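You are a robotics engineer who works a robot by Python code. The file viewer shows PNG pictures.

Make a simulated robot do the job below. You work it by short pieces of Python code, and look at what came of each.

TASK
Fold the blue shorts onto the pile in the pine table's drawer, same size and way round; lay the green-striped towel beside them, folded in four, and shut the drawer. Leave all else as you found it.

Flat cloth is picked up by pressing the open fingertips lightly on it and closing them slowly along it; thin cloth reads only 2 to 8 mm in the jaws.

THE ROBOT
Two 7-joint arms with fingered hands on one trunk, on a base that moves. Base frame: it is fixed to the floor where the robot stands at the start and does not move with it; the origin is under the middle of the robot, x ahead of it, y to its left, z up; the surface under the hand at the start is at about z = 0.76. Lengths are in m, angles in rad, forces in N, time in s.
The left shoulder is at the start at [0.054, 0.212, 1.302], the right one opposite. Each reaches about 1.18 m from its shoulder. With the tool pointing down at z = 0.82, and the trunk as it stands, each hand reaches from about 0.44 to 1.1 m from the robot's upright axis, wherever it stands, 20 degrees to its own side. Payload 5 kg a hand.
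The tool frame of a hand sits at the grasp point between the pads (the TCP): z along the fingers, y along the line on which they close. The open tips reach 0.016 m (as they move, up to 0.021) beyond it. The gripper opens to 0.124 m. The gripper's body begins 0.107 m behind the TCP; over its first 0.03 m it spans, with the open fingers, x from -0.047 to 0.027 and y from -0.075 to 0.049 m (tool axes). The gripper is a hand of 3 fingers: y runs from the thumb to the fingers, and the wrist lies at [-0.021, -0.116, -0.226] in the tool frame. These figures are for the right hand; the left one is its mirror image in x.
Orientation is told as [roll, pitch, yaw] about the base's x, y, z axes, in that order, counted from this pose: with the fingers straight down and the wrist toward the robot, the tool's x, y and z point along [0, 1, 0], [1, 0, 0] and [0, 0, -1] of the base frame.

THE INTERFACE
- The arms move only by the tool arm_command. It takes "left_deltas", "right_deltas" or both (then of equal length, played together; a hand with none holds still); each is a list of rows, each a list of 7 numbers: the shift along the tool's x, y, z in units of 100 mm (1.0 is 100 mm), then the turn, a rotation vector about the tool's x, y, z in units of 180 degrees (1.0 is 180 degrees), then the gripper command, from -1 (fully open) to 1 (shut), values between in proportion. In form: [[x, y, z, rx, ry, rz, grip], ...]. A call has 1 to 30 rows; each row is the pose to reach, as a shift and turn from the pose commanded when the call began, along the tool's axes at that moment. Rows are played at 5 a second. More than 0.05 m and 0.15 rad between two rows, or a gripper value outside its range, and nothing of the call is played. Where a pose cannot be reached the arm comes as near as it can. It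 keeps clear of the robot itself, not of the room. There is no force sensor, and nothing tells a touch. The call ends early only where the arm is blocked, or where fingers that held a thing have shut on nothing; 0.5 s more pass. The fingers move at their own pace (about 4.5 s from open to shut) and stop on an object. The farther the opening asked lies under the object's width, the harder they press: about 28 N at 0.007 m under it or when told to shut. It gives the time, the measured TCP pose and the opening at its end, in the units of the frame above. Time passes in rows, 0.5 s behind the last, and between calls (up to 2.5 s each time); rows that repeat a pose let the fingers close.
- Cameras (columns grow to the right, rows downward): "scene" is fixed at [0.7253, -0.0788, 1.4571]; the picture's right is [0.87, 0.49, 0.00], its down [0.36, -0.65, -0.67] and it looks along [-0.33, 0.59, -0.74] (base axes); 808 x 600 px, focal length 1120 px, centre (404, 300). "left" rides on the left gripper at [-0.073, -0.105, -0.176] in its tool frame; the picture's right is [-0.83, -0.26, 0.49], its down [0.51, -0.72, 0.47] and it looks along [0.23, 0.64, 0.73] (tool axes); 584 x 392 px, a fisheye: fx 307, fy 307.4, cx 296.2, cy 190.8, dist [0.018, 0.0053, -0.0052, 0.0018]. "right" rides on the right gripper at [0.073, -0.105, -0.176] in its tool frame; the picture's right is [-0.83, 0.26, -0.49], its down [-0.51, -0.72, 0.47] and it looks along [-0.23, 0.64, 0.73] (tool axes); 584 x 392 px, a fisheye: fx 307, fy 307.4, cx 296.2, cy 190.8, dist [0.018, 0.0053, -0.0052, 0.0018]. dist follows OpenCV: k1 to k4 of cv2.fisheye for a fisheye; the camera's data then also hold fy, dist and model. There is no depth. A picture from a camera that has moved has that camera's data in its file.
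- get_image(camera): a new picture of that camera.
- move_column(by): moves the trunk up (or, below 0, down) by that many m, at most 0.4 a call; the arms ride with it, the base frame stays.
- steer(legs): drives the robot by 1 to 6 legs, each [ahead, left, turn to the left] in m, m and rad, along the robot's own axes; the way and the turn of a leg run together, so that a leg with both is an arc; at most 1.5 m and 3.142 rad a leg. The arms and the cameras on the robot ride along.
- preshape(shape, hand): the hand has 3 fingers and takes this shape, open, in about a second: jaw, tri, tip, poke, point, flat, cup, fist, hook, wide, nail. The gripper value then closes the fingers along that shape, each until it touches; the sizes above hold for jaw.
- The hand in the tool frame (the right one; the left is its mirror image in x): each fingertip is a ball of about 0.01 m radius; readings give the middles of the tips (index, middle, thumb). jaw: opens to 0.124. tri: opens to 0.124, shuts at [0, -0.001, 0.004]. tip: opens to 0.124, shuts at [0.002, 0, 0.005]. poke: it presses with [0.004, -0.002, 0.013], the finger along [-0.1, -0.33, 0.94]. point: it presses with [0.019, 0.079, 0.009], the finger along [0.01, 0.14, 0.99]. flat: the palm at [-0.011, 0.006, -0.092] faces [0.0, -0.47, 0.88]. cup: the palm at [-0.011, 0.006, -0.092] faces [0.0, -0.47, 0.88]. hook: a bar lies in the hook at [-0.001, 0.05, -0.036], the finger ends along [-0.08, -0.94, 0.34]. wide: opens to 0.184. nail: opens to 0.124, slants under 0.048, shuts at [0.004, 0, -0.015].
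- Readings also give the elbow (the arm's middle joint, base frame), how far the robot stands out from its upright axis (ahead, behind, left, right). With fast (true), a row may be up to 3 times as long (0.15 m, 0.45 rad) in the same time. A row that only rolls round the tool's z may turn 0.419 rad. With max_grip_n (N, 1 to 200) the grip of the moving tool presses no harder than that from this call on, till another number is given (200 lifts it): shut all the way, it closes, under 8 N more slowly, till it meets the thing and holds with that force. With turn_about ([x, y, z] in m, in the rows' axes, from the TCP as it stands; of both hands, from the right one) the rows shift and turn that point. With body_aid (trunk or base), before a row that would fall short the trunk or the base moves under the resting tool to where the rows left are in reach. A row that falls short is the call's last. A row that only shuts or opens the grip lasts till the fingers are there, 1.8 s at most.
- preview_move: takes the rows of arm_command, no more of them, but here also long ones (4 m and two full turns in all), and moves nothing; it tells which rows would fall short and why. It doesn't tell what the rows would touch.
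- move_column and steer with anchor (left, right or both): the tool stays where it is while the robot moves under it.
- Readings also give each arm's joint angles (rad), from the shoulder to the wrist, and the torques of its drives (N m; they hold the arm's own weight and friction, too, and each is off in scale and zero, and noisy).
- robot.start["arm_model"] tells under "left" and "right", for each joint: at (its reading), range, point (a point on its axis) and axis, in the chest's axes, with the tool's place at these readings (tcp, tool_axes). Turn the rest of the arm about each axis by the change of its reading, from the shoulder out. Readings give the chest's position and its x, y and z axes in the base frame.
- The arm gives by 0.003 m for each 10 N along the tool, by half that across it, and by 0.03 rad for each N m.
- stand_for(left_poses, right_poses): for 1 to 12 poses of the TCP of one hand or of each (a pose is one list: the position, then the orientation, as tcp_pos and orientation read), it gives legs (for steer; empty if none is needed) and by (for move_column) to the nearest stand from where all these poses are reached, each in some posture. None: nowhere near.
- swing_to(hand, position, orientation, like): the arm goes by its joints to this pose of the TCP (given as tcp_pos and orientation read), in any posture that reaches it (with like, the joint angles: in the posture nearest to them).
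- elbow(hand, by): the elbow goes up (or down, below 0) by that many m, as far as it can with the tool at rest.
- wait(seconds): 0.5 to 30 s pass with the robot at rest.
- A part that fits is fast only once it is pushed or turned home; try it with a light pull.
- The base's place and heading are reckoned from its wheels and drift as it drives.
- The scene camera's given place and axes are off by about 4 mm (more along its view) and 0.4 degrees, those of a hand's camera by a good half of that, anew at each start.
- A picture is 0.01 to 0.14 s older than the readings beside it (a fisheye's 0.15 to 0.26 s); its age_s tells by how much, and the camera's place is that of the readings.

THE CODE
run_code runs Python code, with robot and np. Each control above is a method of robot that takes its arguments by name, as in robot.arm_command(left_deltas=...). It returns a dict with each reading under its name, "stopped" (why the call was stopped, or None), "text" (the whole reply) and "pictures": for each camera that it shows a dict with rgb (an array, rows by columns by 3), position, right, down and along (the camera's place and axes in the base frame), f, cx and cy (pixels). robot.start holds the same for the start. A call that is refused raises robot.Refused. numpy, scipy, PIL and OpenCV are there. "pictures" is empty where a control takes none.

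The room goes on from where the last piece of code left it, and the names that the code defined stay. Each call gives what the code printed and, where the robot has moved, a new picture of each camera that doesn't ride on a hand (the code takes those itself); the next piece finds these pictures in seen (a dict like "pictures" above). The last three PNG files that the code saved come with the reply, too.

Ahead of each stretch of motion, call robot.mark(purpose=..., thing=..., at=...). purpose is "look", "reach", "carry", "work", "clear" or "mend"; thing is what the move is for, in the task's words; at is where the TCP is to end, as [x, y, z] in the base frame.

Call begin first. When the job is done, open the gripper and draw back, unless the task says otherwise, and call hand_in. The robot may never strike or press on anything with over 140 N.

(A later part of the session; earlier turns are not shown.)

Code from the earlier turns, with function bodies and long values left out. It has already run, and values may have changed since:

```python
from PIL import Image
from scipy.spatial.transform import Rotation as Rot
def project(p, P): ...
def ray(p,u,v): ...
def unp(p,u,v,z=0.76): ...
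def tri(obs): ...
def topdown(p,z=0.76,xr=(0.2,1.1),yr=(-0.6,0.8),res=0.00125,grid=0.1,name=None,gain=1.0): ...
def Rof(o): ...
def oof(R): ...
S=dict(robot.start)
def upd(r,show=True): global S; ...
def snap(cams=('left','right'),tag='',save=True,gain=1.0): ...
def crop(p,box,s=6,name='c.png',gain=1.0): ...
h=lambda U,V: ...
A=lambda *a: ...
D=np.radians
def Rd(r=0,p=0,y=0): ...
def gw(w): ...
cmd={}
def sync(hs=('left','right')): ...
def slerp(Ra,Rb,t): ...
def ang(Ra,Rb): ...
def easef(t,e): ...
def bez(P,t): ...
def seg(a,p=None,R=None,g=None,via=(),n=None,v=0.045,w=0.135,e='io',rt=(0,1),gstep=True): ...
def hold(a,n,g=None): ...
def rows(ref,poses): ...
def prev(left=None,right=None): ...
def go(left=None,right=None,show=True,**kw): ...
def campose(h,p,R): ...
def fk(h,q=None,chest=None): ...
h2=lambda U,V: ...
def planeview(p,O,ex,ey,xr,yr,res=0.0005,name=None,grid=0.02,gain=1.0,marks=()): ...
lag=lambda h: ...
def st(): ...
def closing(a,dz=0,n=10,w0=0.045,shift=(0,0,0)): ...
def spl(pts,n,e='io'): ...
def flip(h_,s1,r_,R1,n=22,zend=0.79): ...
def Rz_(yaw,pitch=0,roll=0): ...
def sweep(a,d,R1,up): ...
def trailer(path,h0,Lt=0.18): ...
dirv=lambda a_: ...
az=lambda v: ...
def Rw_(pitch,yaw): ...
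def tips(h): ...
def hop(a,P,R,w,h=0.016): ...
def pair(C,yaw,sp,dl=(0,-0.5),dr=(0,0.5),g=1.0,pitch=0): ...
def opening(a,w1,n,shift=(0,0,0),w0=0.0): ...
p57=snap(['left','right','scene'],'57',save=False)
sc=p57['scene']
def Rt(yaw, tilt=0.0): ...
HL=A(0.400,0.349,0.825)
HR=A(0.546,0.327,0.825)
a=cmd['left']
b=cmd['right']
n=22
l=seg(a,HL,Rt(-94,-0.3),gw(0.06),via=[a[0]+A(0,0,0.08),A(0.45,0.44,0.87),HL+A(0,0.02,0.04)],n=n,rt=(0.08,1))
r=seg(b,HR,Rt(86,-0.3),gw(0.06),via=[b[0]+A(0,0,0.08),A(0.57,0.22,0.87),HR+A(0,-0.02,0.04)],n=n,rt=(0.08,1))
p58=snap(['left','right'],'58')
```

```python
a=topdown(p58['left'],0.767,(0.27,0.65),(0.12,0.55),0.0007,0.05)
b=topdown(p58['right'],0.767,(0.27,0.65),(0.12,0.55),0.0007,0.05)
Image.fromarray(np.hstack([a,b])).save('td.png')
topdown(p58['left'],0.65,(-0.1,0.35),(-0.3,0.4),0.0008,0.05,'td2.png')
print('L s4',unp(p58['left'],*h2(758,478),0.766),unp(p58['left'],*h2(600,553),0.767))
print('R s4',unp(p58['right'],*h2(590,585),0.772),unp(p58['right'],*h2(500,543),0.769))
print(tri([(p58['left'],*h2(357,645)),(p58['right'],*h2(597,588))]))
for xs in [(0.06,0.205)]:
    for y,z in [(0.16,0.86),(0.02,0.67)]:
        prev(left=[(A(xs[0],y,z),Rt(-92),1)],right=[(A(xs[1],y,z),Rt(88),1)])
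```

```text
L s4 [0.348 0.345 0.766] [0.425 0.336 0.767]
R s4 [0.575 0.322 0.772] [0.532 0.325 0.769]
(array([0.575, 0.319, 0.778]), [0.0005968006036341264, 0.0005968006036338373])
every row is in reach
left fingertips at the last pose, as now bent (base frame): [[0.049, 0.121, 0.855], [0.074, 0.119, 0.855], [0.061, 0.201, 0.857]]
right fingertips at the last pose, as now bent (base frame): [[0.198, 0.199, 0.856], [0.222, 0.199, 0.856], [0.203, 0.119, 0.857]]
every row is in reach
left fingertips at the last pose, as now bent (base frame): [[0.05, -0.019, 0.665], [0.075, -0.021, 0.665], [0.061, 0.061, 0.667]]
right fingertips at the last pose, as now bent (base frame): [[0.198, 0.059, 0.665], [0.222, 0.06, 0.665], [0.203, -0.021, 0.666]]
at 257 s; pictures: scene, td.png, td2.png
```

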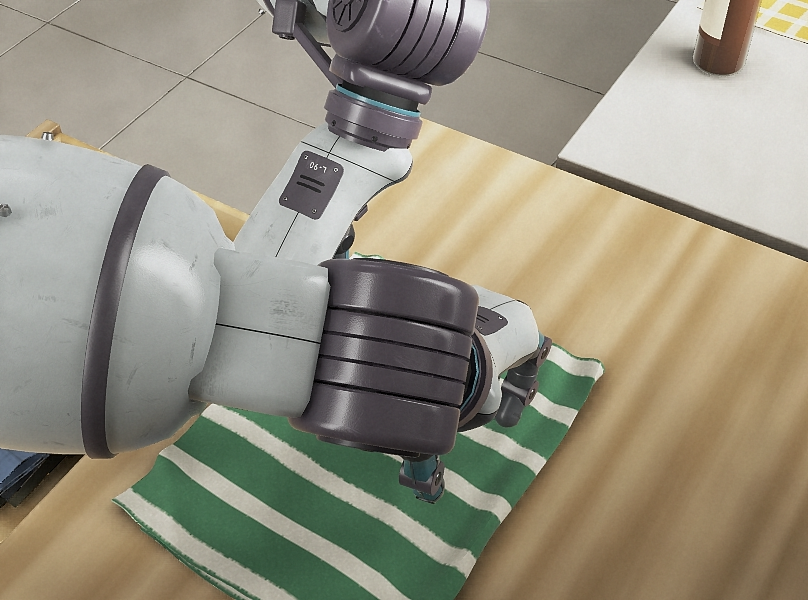

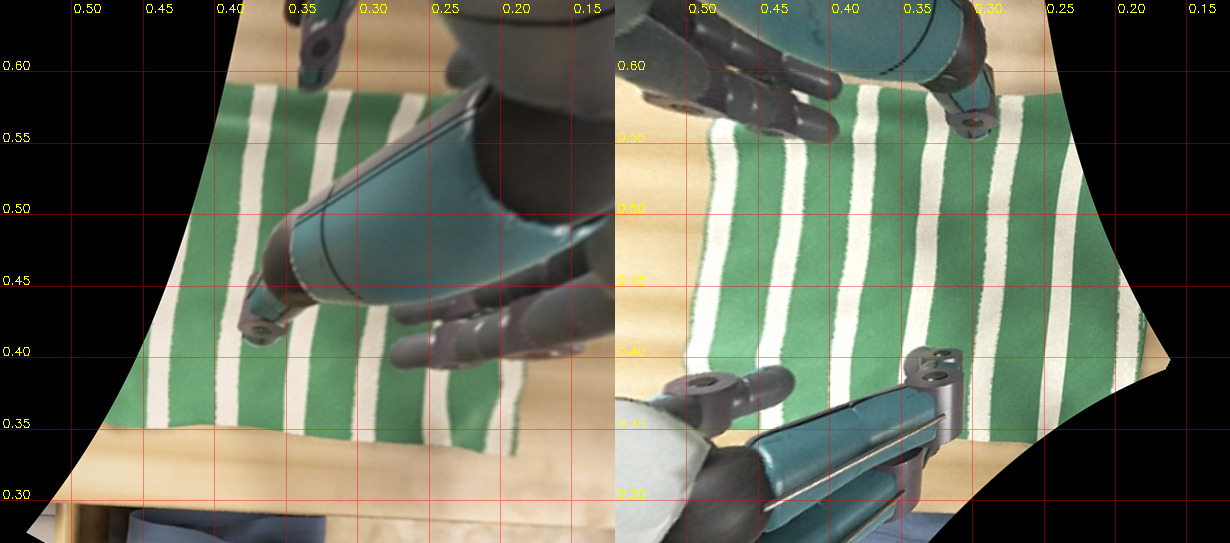

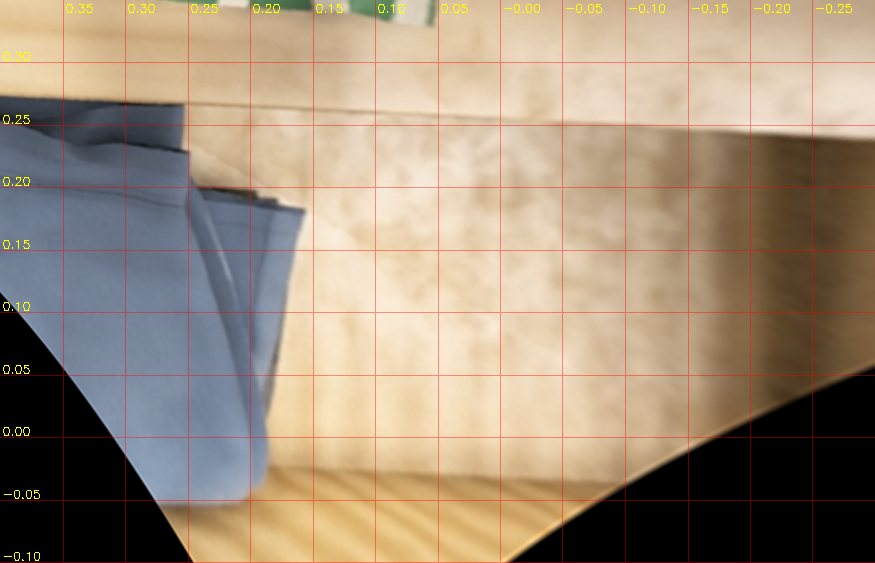

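```python
PL=A(0.399,0.346,0.7745); PR=A(0.540,0.321,0.7715)
robot.mark(purpose='reach',thing='green-striped towel',at=PR.tolist())
l=seg(cmd['left'],PL,Rt(-95,-0.3),gw(0.062),via=[PL+A(0,0,0.03)],n=6); r=seg(cmd['right'],PR,Rt(85,-0.3),gw(0.062),via=[PR+A(0,0,0.03)],n=6)
go(left=l,right=r); st()
p59=snap(['left','right'],'59')
```

```text
t 259.1 stopped: None
  left [0.3986, 0.3453, 0.7778] [0.004, -0.005, -1.656] w 0.061 elb [0.0679, 0.713, 0.976]
  right [0.5396, 0.321, 0.7754] [-0.004, -0.005, 1.487] w 0.0606 elb [0.1432, 0.075, 1.114]
  base [-0.3316, 0.4254, 0.004] chest [-0.2954, 0.4257, 1.3102] trunk [-0.49, 0.073] out [0.93, 0.26, 0.39, 0.44]
left lag mm [-0.4 -0.7  3.3] rot [-0.    -0.004  0.002] w 0.061 [[-0.009, 0.0395, 0.0049], [0.0156, 0.039, 0.0053], [0.0001, -0.0415, 0.0034]] [39.74, -2.8, 8.1, 9.58, 1.0, 0.61, 0.06]
right lag mm [-0.4  0.   3.9] rot [-0.001 -0.004  0.003] w 0.0606 [[0.0074, 0.0403, 0.0051], [-0.0159, 0.0399, 0.0057], [-0.0008, -0.0427, 0.0032]] [42.09, 2.31, 9.2, 6.16, 0.42, -0.14, -0.05]
at 259 s; pictures: scene, left59.png, right59.png
```

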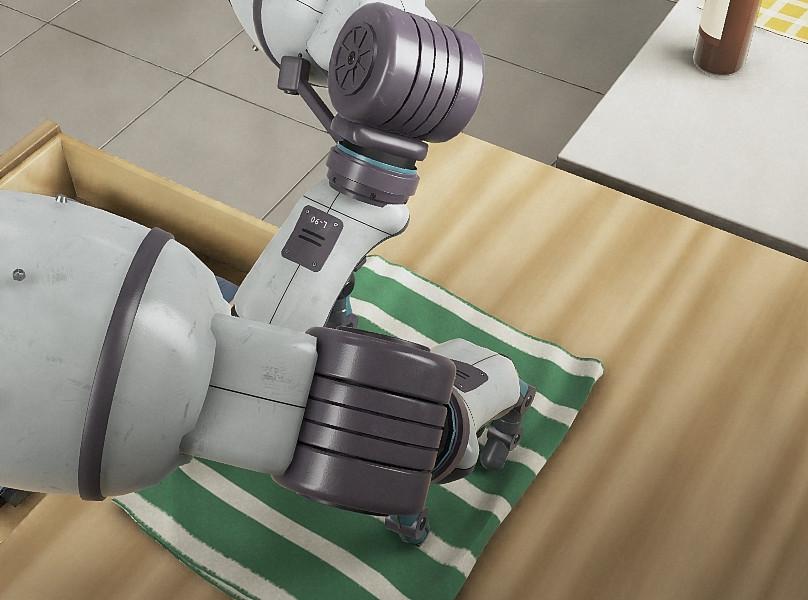

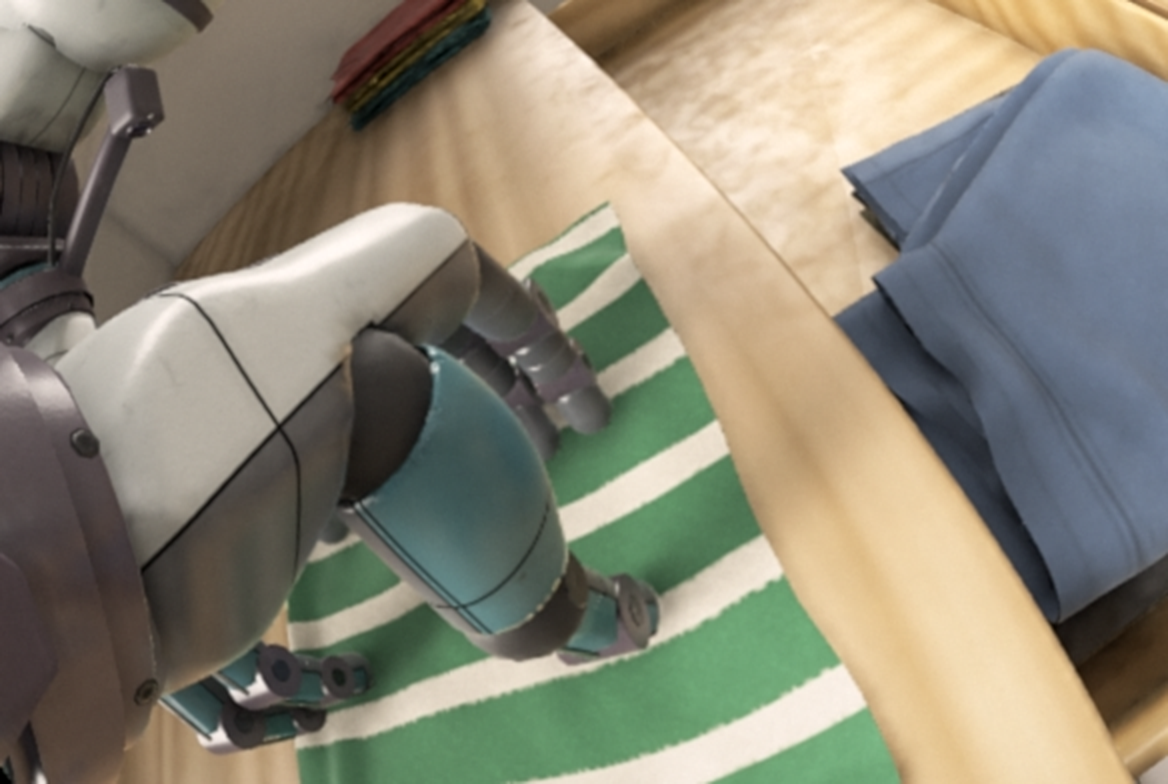

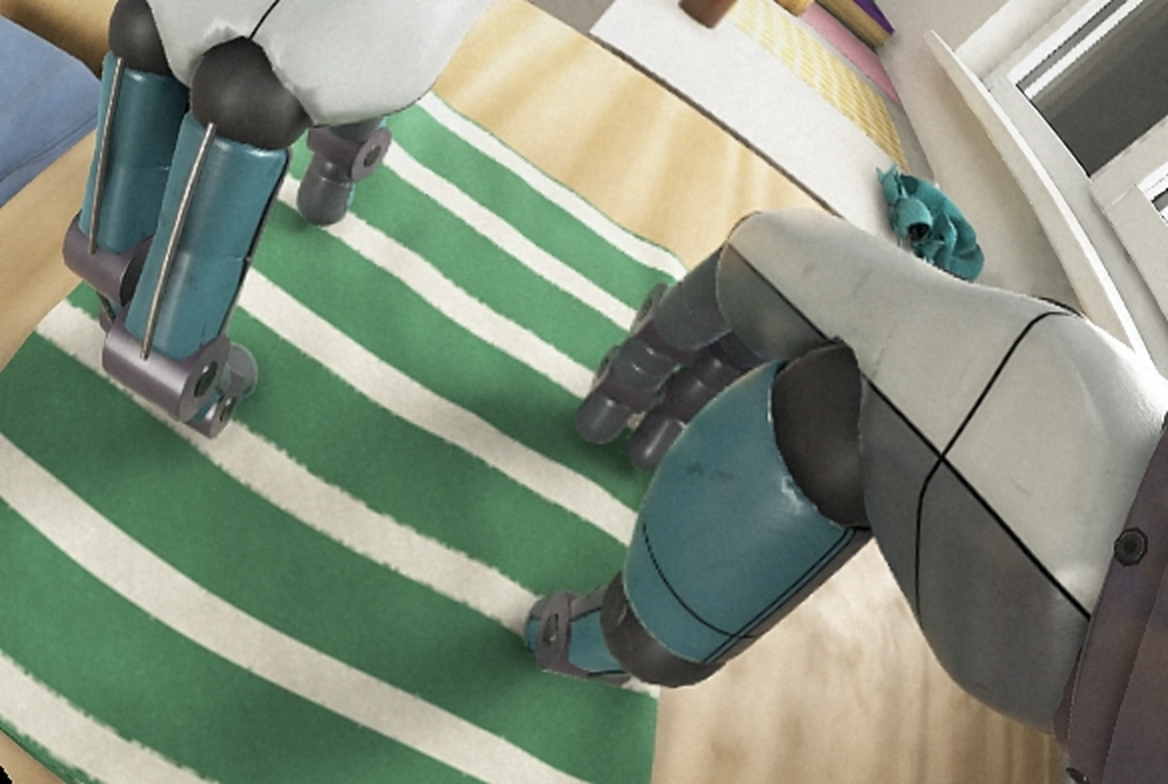

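```python
robot.mark(purpose='work',thing='green-striped towel',at=(PR+A(0,0.008,0.06)).tolist())
def closing2(a,yaw,w0,n,sh,t0,t1,dz=0):
    out=[]
    for i in range(1,n+1):
        f=i/n
        out.append((a[0]+sh*f*dirv(yaw)+A(0,0,dz*min(1,3*f)),Rt(yaw,t0+(t1-t0)*f),gw(w0*(1-f)) if i<n else 1.0))
    return out+[out[-1]]*2
l=closing2(cmd['left'],-95,0.061,14,0.012,-0.3,-1.5,-0.0008); r=closing2(cmd['right'],85,0.061,14,0.012,-0.3,-1.5,-0.0004)
go(left=l,right=r); st()
wl,wr=S['left_gripper_width'],S['right_gripper_width']
if wl>0.001 and wr>0.001:
    l=seg(cmd['left'],cmd['left'][0]+A(0.001,0.004,0.06),n=7); r=seg(cmd['right'],cmd['right'][0]+A(-0.001,-0.004,0.062),n=7)
    go(left=l,right=r); st()
p60=snap(['left','right'],'60')
```

```text
t 262.9 stopped: None
  left [0.3981, 0.334, 0.7774] [0.002, -0.021, -1.656] w 0.0083 elb [0.0681, 0.7061, 0.9741]
  right [0.5403, 0.333, 0.7743] [-0.004, -0.023, 1.487] w 0.0093 elb [0.145, 0.08, 1.1141]
  base [-0.3316, 0.4254, 0.004] chest [-0.2951, 0.4258, 1.3095] trunk [-0.49, 0.073] out [0.93, 0.26, 0.38, 0.43]
left lag mm [ 0.1 -0.   3.7] rot [ 0.005 -0.002  0.002] w 0.0083 [[-0.0078, 0.0137, 0.0038], [0.0155, 0.0118, 0.0039], [-0.0017, -0.0052, 0.0009]] [38.62, -4.63, 8.6, 9.53, 1.09, 0.04, 0.29]
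right lag mm [-0.7  0.   3.2] rot [-0.004 -0.004  0.003] w 0.0093 [[0.0079, 0.0135, 0.0039], [-0.0151, 0.0125, 0.0035], [0.0012, -0.0067, 0.0013]] [44.7, 1.43, 10.05, 5.86, 0.72, 0.48, -0.25]
t 264.8 stopped: None
  left [0.3992, 0.3377, 0.8338] [0.005, -0.026, -1.658] w 0.0051 elb [0.079, 0.72, 0.9901]
  right [0.54, 0.3289, 0.833] [0.001, -0.028, 1.487] w 0.0085 elb [0.1449, 0.0498, 1.1401]
  base [-0.3316, 0.4254, 0.004] chest [-0.2937, 0.4258, 1.3093] trunk [-0.49, 0.073] out [0.94, 0.26, 0.39, 0.46]
left lag mm [ 0.2 -0.3  0.1] rot [-0.    -0.005  0.   ] w 0.0051 [[-0.0102, 0.0129, 0.0049], [0.0147, 0.0088, 0.0025], [-0.0018, -0.0066, 0.001]] [44.44, -3.93, 11.74, 11.32, 1.66, 0.57, 0.31]
right lag mm [-0.  -0.1 -0.1] rot [0.002 0.001 0.003] w 0.0085 [[0.0086, 0.0126, 0.0038], [-0.0155, 0.0119, 0.0044], [0.0019, -0.0072, 0.0008]] [49.65, 2.87, 13.68, 6.59, 1.21, 0.08, 0.05]
at 265 s; pictures: scene, left60.png, right60.png
```

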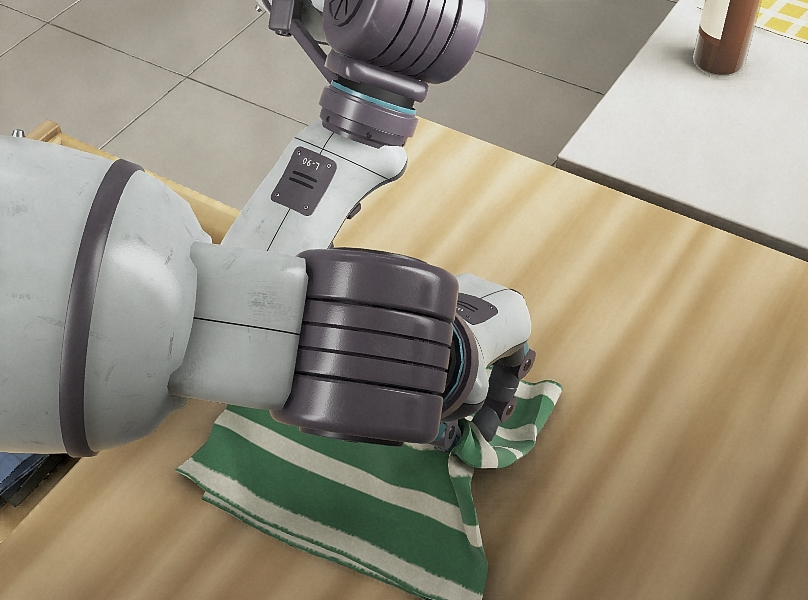

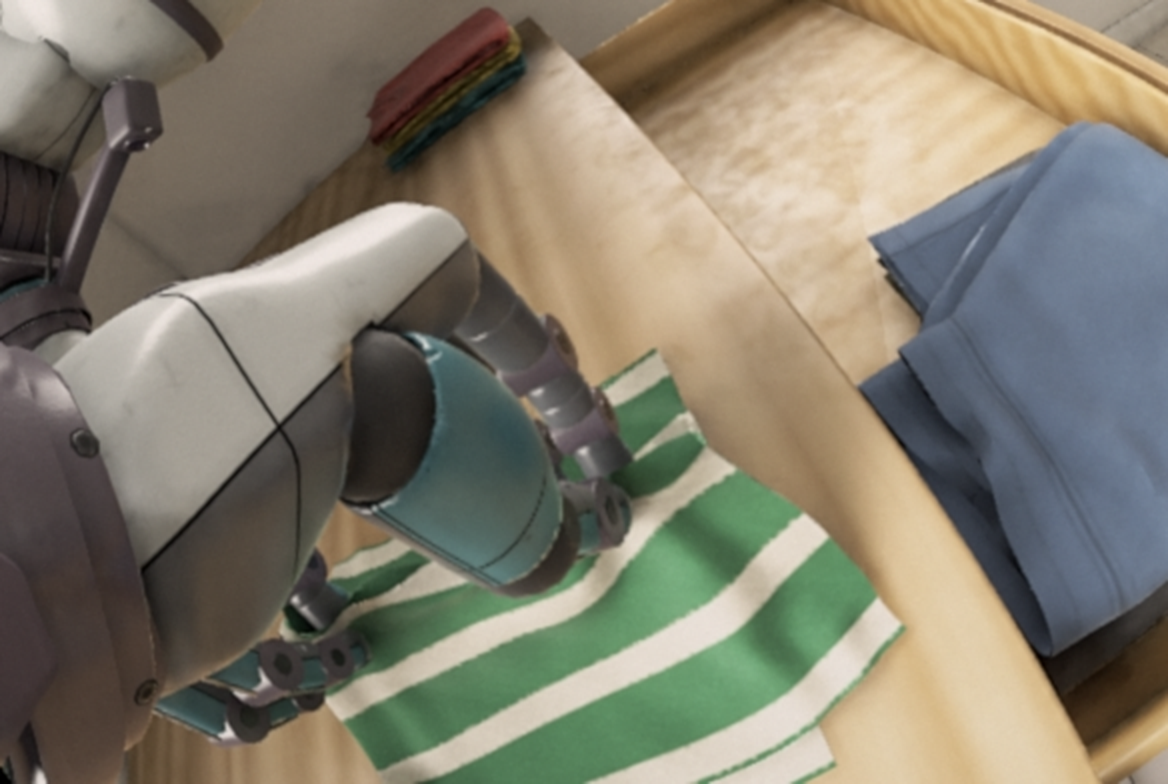

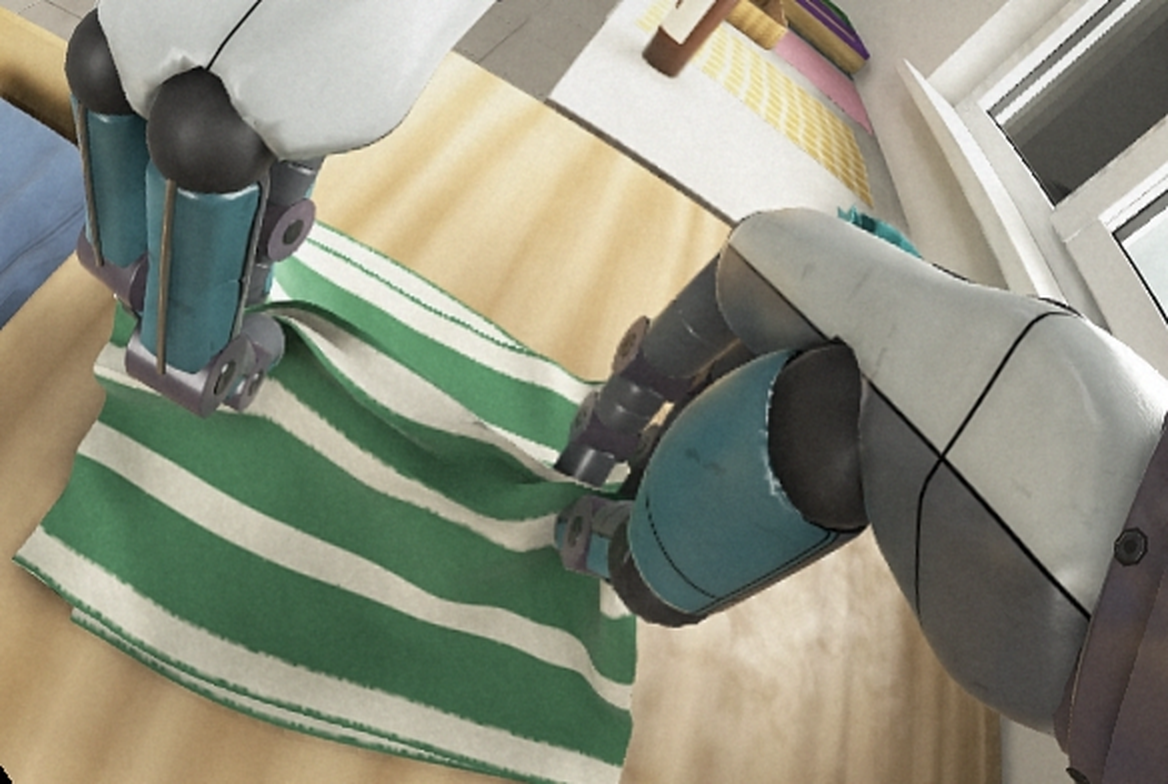

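```python
sc=seen['scene']
print('near-left top',unp(p60['left'],*h2(905,628),0.767),'bottom',unp(p60['left'],*h2(835,765),0.762))
print('near-right top',unp(p60['right'],*h2(14,558),0.767),'bottom',unp(p60['right'],*h2(72,621),0.762), unp(sc,203,498,0.762))
crop(p60['left'],(270,150,470,392),4,'c1.png',1.0)
crop(p60['right'],(100,110,330,300),5,'c2.png',1.1)
crop(sc,(400,340,600,600),4,'c3.png',1.2)
```

```text
near-left top [0.33  0.417 0.767] bottom [0.377 0.449 0.762]
near-right top [0.355 0.237 0.767] bottom [0.385 0.229 0.762] [0.386 0.232 0.762]
at 265 s; pictures: c1.png, c2.png, c3.png
```

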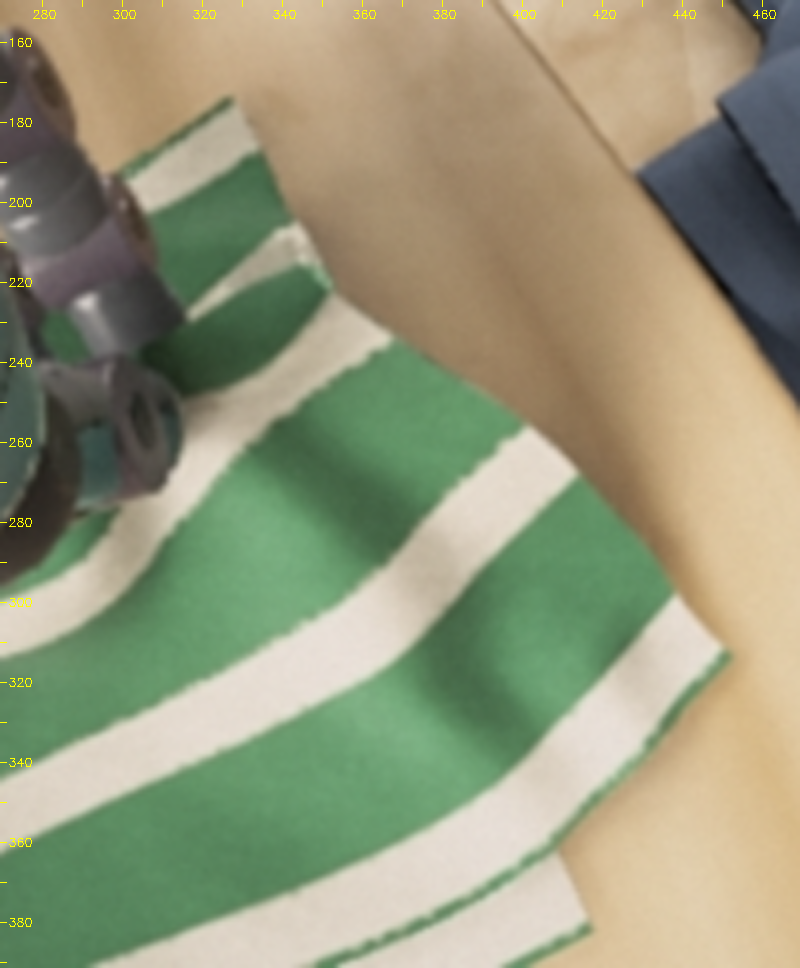

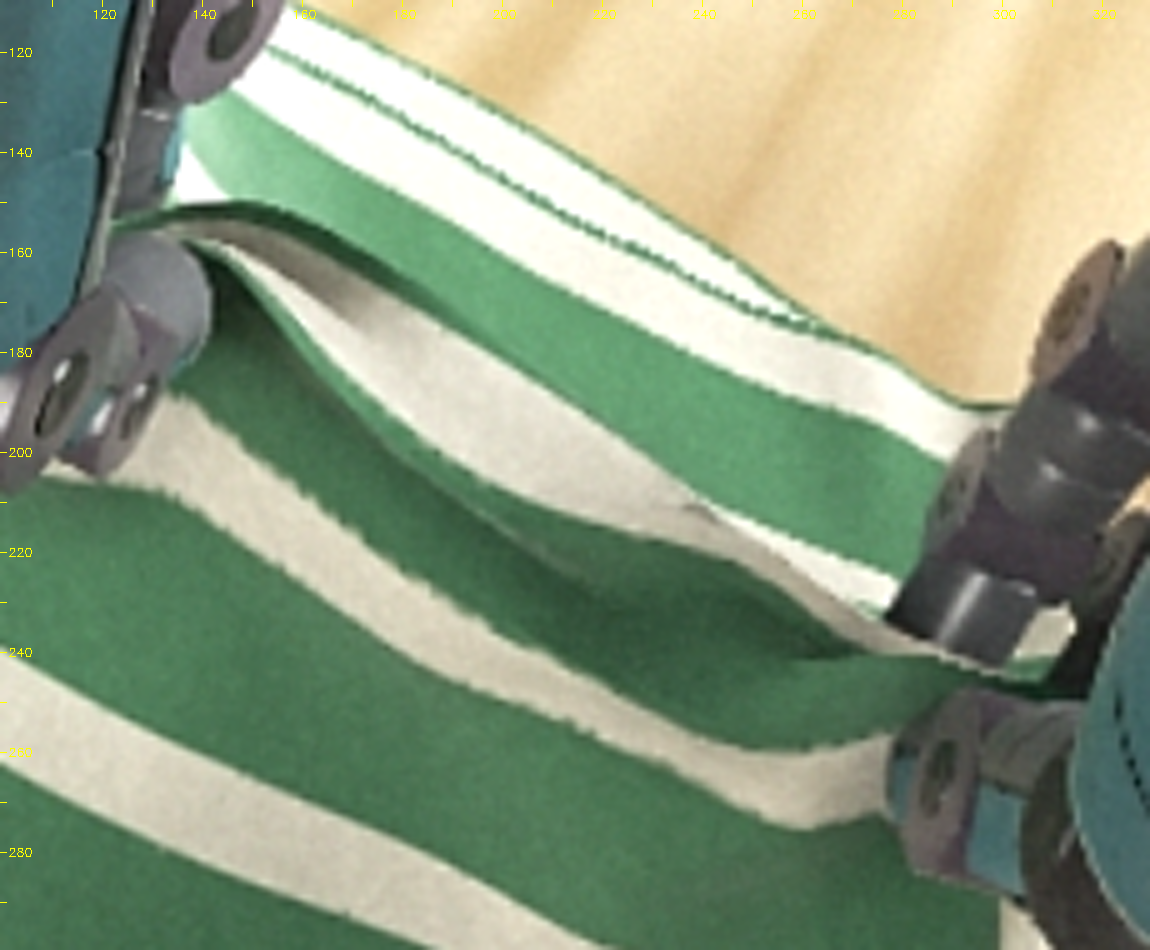

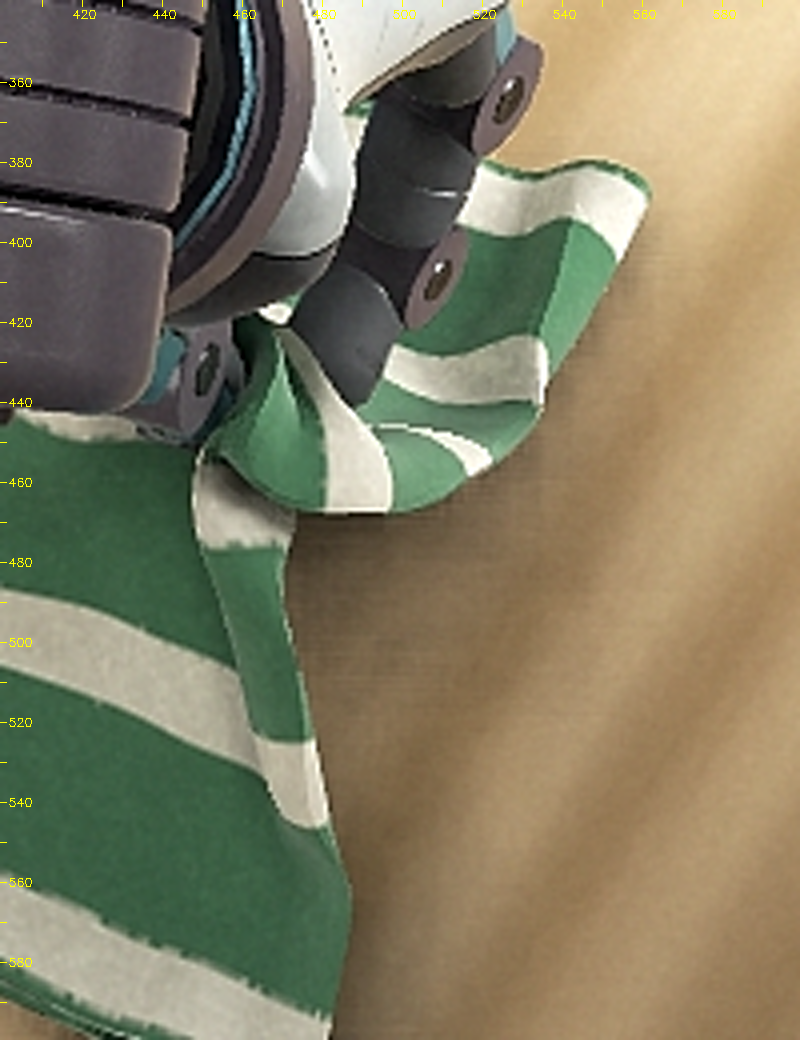

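```python
robot.mark(purpose='work',thing='green-striped towel',at=(cmd['right'][0]+A(0,0,0.05)).tolist())
l=seg(cmd['left'],cmd['left'][0]+A(0,0,0.05),n=6); r=seg(cmd['right'],cmd['right'][0]+A(0,0,0.05),n=6)
go(left=l,right=r); st()
p61=snap(['left','right'],'61')
```

```text
t 266.8 stopped: None
  left [0.3993, 0.3378, 0.8838] [0.005, -0.026, -1.656] w 0.0051 elb [0.091, 0.7241, 1.0041]
  right [0.5397, 0.3291, 0.8832] [0.001, -0.028, 1.487] w 0.0085 elb [0.1459, 0.0339, 1.16]
  base [-0.3316, 0.4254, 0.004] chest [-0.2937, 0.4258, 1.3093] trunk [-0.49, 0.073] out [0.94, 0.26, 0.4, 0.48]
left lag mm [ 0.3 -0.2  0.1] rot [-0.    -0.005  0.002] w 0.0051 [[-0.0102, 0.0129, 0.0049], [0.0147, 0.0088, 0.0025], [-0.0018, -0.0066, 0.001]] [45.68, -2.46, 12.75, 11.02, 1.46, 0.54, 0.17]
right lag mm [-0.3  0.1  0.1] rot [0.002 0.001 0.003] w 0.0085 [[0.0086, 0.0126, 0.0038], [-0.0155, 0.0119, 0.0044], [0.0019, -0.0072, 0.0008]] [48.02, 2.24, 14.64, 5.91, 1.46, 0.22, -0.08]
at 267 s; pictures: scene, left61.png, right61.png
```

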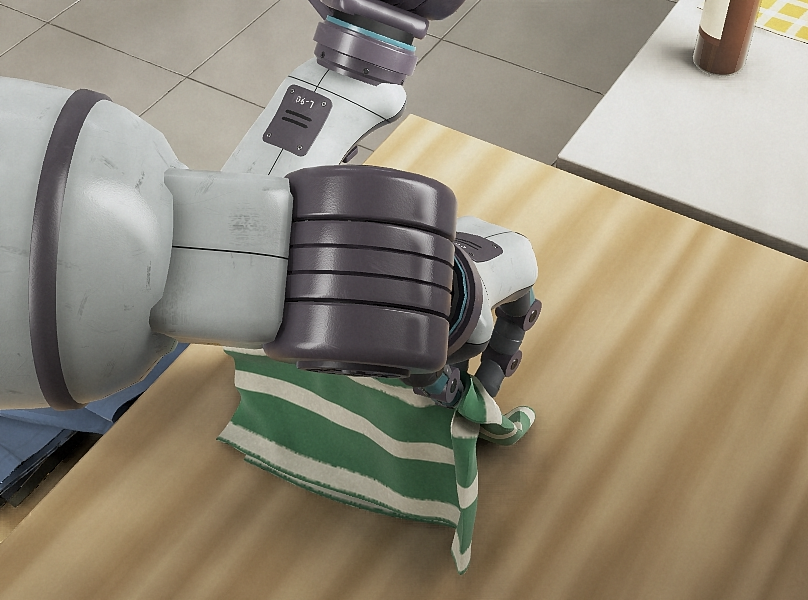

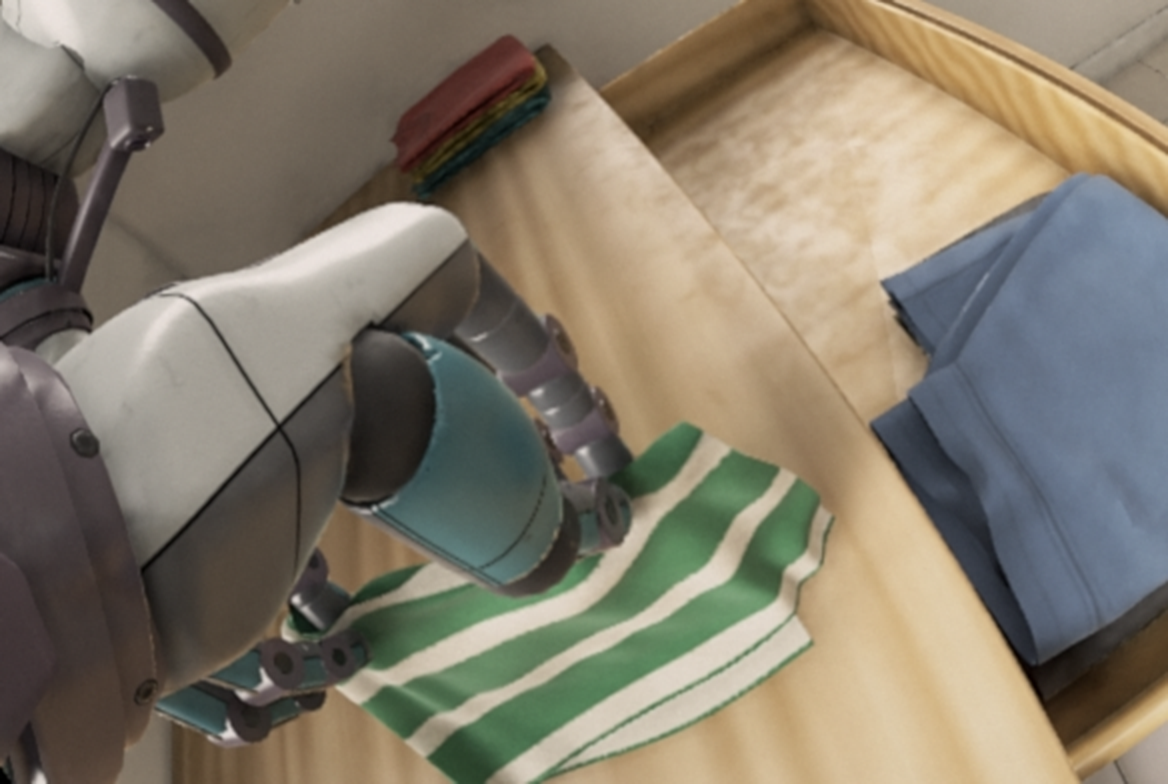

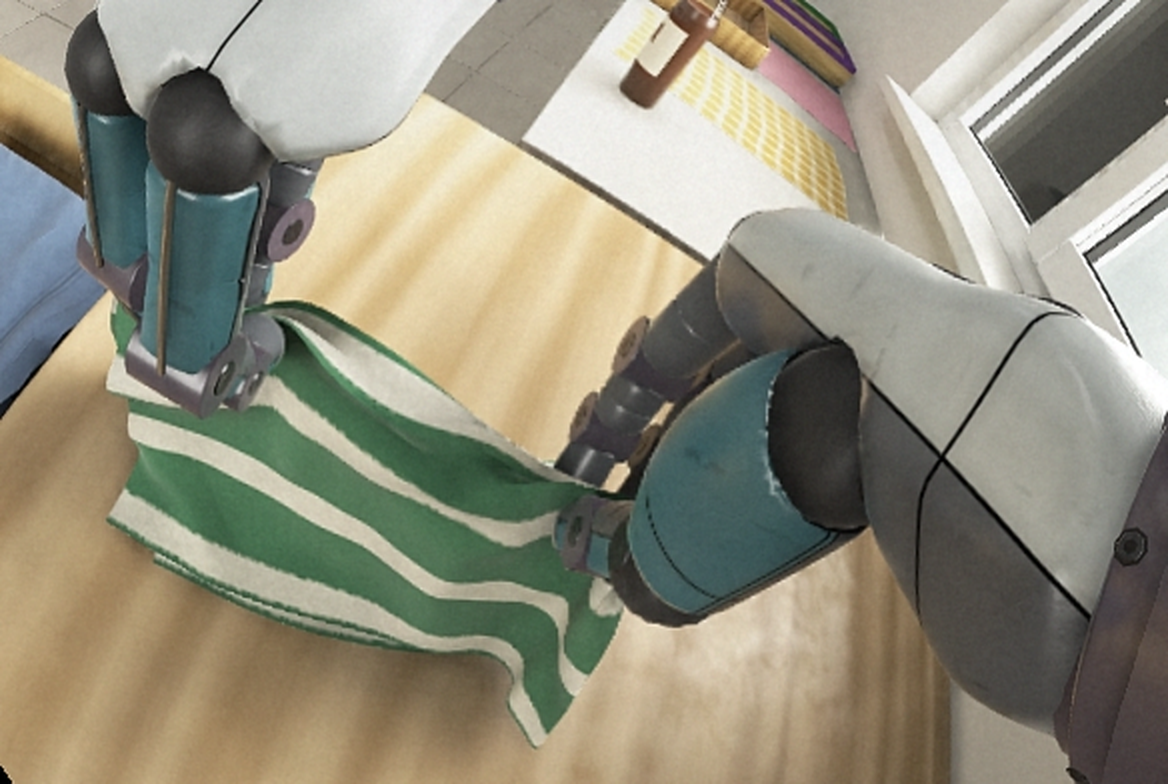

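```python
a=cmd['left']; b=cmd['right']
sp2=np.linalg.norm((a[0]-b[0])[:2]); c0=(a[0]+b[0])/2; az0=np.degrees(np.arctan2(*(b[0]-a[0])[[1,0]])); print(sp2,c0,az0)
def pair2(C,dyaw,tl=-1.5,tr=-1.5,g=1.0,sp=None):
    s=dirv(az0+dyaw)*(sp or sp2)/2
    return (C-s,Rt(-95+dyaw,tl),g),(C+s,Rt(85+dyaw,tr),g)
C2=A(0.128,0.135,0.875)
robot.mark(purpose='carry',thing='green-striped towel',at=(C2+A(0.07,0,0)).tolist())
n=22; l=[];r=[]
P=[c0,c0+A(0,0,0.13),A(0.30,0.24,0.99),A(0.135,0.15,0.98),C2]
path=seg((c0,np.eye(3),1),C2,via=P[1:-1],n=n)
for i,q in enumerate(path):
    x,y=pair2(q[0],2*(i+1)/n); l.append(x); r.append(y)
print(np.array([q[0] for q in path]))
pv=prev(left=l,right=r)
```

```text
0.14138433687588967 [0.47  0.334 0.883] -3.6867896842737364
[[0.469 0.333 0.895]
 [0.467 0.332 0.909]
 [0.461 0.329 0.925]
 [0.45  0.323 0.941]
 [0.436 0.315 0.955]
 [0.417 0.305 0.965]
 [0.396 0.293 0.973]
 [0.373 0.28  0.977]
 [0.349 0.267 0.98 ]
 [0.325 0.254 0.981]
 [0.3   0.24  0.979]
 [0.276 0.226 0.977]
 [0.252 0.213 0.973]
 [0.229 0.199 0.967]
 [0.207 0.187 0.96 ]
 [0.186 0.175 0.951]
 [0.168 0.164 0.94 ]
 [0.153 0.154 0.928]
 [0.141 0.146 0.914]
 [0.134 0.141 0.9  ]
 [0.13  0.137 0.886]
 [0.128 0.135 0.875]]
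every row is in reach
left fingertips at the last pose, as now bent (base frame): [[0.046, 0.124, 0.871], [0.072, 0.127, 0.872], [0.055, 0.143, 0.874]]
right fingertips at the last pose, as now bent (base frame): [[0.19, 0.146, 0.872], [0.215, 0.144, 0.872], [0.196, 0.126, 0.874]]
at 267 s; pictures: scene
```

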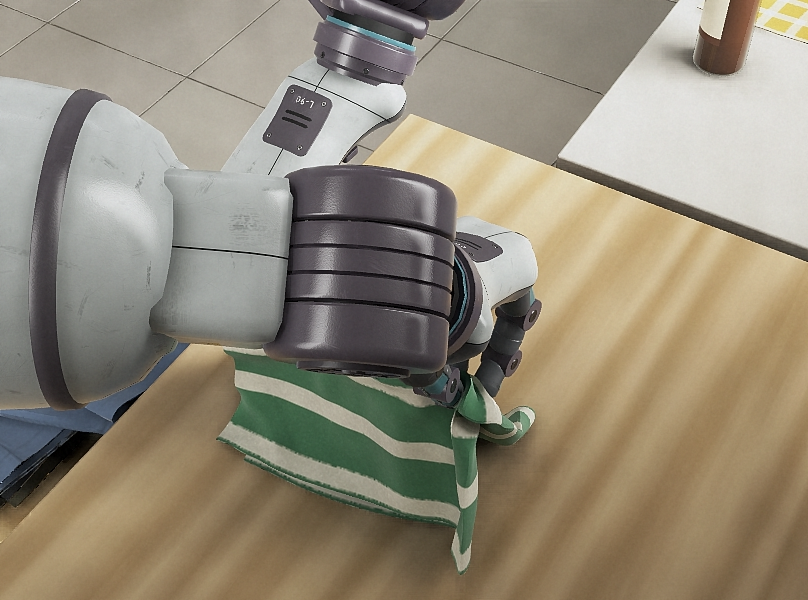

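```python
go(left=l,right=r); st()
p62=snap(['left','right'],'62')
```

```text
t 271.9 stopped: None
  left [0.0572, 0.1377, 0.8747] [0.002, -0.025, -1.625] w 0.005 elb [0.001, 0.6491, 0.9079]
  right [0.1989, 0.1323, 0.8756] [-0.003, -0.026, 1.517] w 0.0085 elb [-0.1331, -0.238, 1.222]
  base [-0.3316, 0.4254, 0.004] chest [-0.2934, 0.4259, 1.3085] trunk [-0.49, 0.073] out [0.61, 0.26, 0.31, 0.75]
left lag mm [-0.1  0.6 -0.3] rot [ 0.001 -0.002 -0.002] w 0.005 [[-0.0102, 0.0129, 0.0049], [0.0147, 0.0088, 0.0025], [-0.0018, -0.0066, 0.001]] [27.44, -12.34, 10.5, 12.26, 0.64, 1.51, 0.28]
right lag mm [ 0.2 -0.6  0.6] rot [-0.    -0.003 -0.002] w 0.0085 [[0.0086, 0.0126, 0.0038], [-0.0155, 0.0119, 0.0044], [0.0019, -0.0072, 0.0008]] [22.91, 12.22, 15.96, 5.36, 1.16, 0.15, -0.03]
at 273 s; pictures: scene, left62.png, right62.png
```

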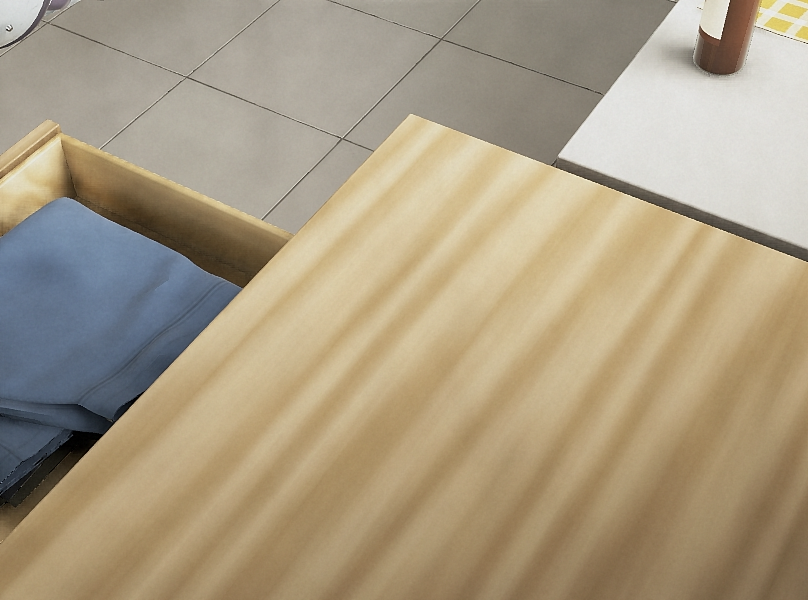

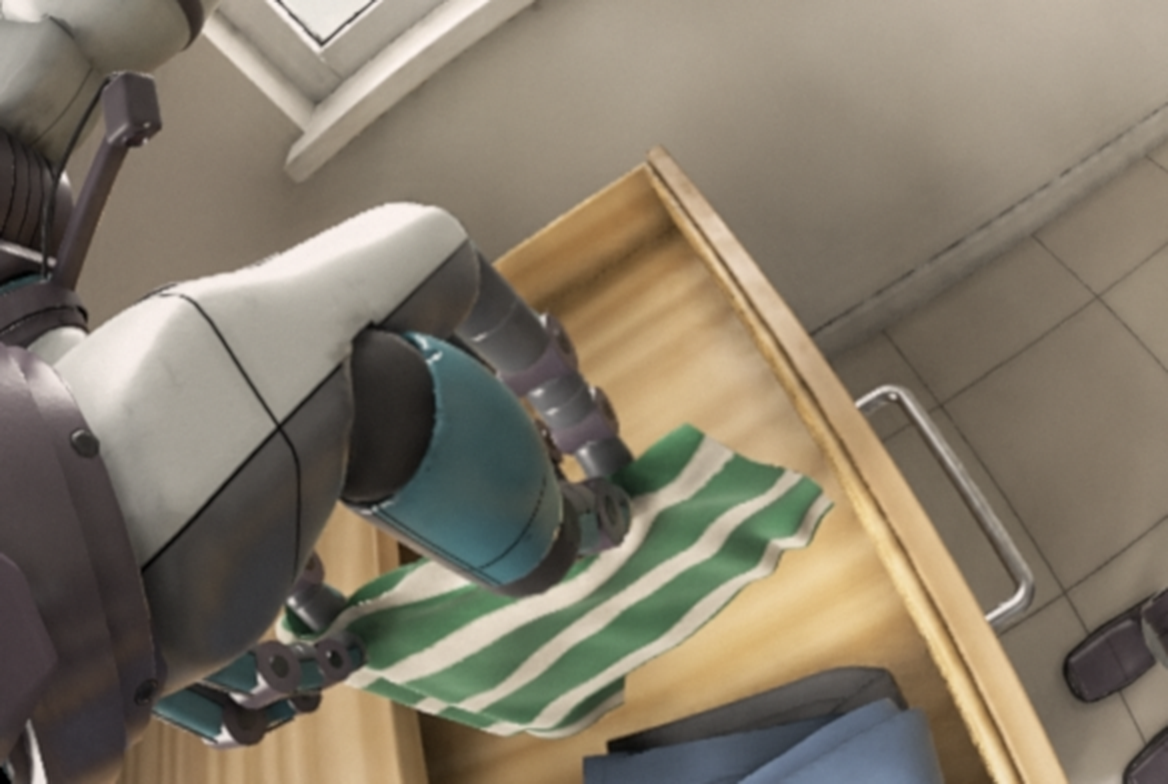

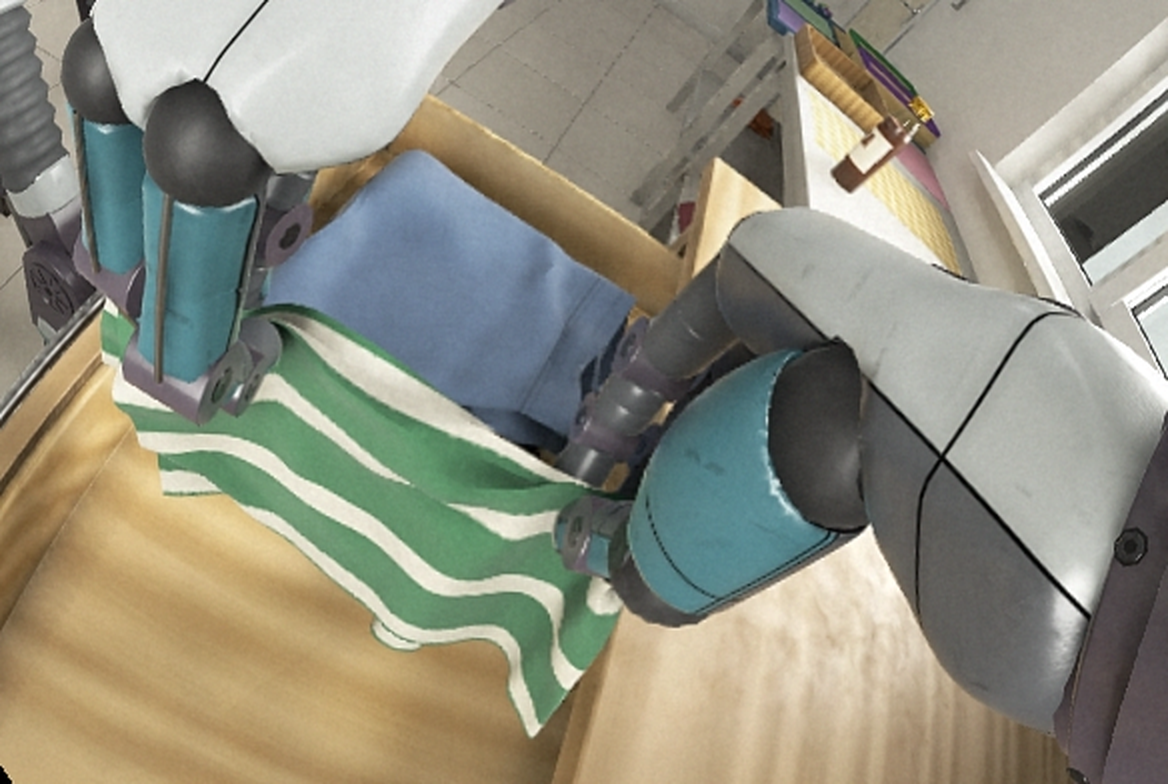

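```python
crop(p62['left'],(160,190,430,392),4,'c1.png',1.2)
crop(p62['right'],(40,150,330,392),4,'c2.png',1.0)
for nm,(a_,b_) in {'flap':((625,700),(385,645)),'flap2':((625,678),(373,625))}.items():
    print(nm,tri([(p62['left'],*h2(*a_)),(p62['right'],*h2(*b_))]))
for z in [0.65,0.68,0.71,0.74]:
    print(z,unp(p62['left'],*h2(625,700),z),unp(p62['right'],*h2(385,645),z),unp(p62['left'],*h2(833,505),z),unp(p62['right'],*h2(162,495),z),unp(p62['right'],*h2(533,738),z))
```

```text
flap (array([0.2  , 0.123, 0.572]), [0.005297518087650944, 0.005297518087650833])
flap2 (array([0.176, 0.122, 0.619]), [0.00121984496894438, 0.0012198449689444185])
0.65 [0.169 0.146 0.65 ] [0.183 0.105 0.65 ] [-0.02   0.094  0.65 ] [0.013 0.126 0.65 ] [0.297 0.081 0.65 ]
0.68 [0.156 0.154 0.68 ] [0.178 0.099 0.68 ] [-0.019  0.106  0.68 ] [0.021 0.118 0.68 ] [0.284 0.076 0.68 ]
0.71 [0.142 0.162 0.71 ] [0.173 0.093 0.71 ] [-0.018  0.118  0.71 ] [0.029 0.111 0.71 ] [0.271 0.072 0.71 ]
0.74 [0.129 0.17  0.74 ] [0.169 0.087 0.74 ] [-0.018  0.13   0.74 ] [0.038 0.103 0.74 ] [0.257 0.068 0.74 ]
at 273 s; pictures: c1.png, c2.png
```

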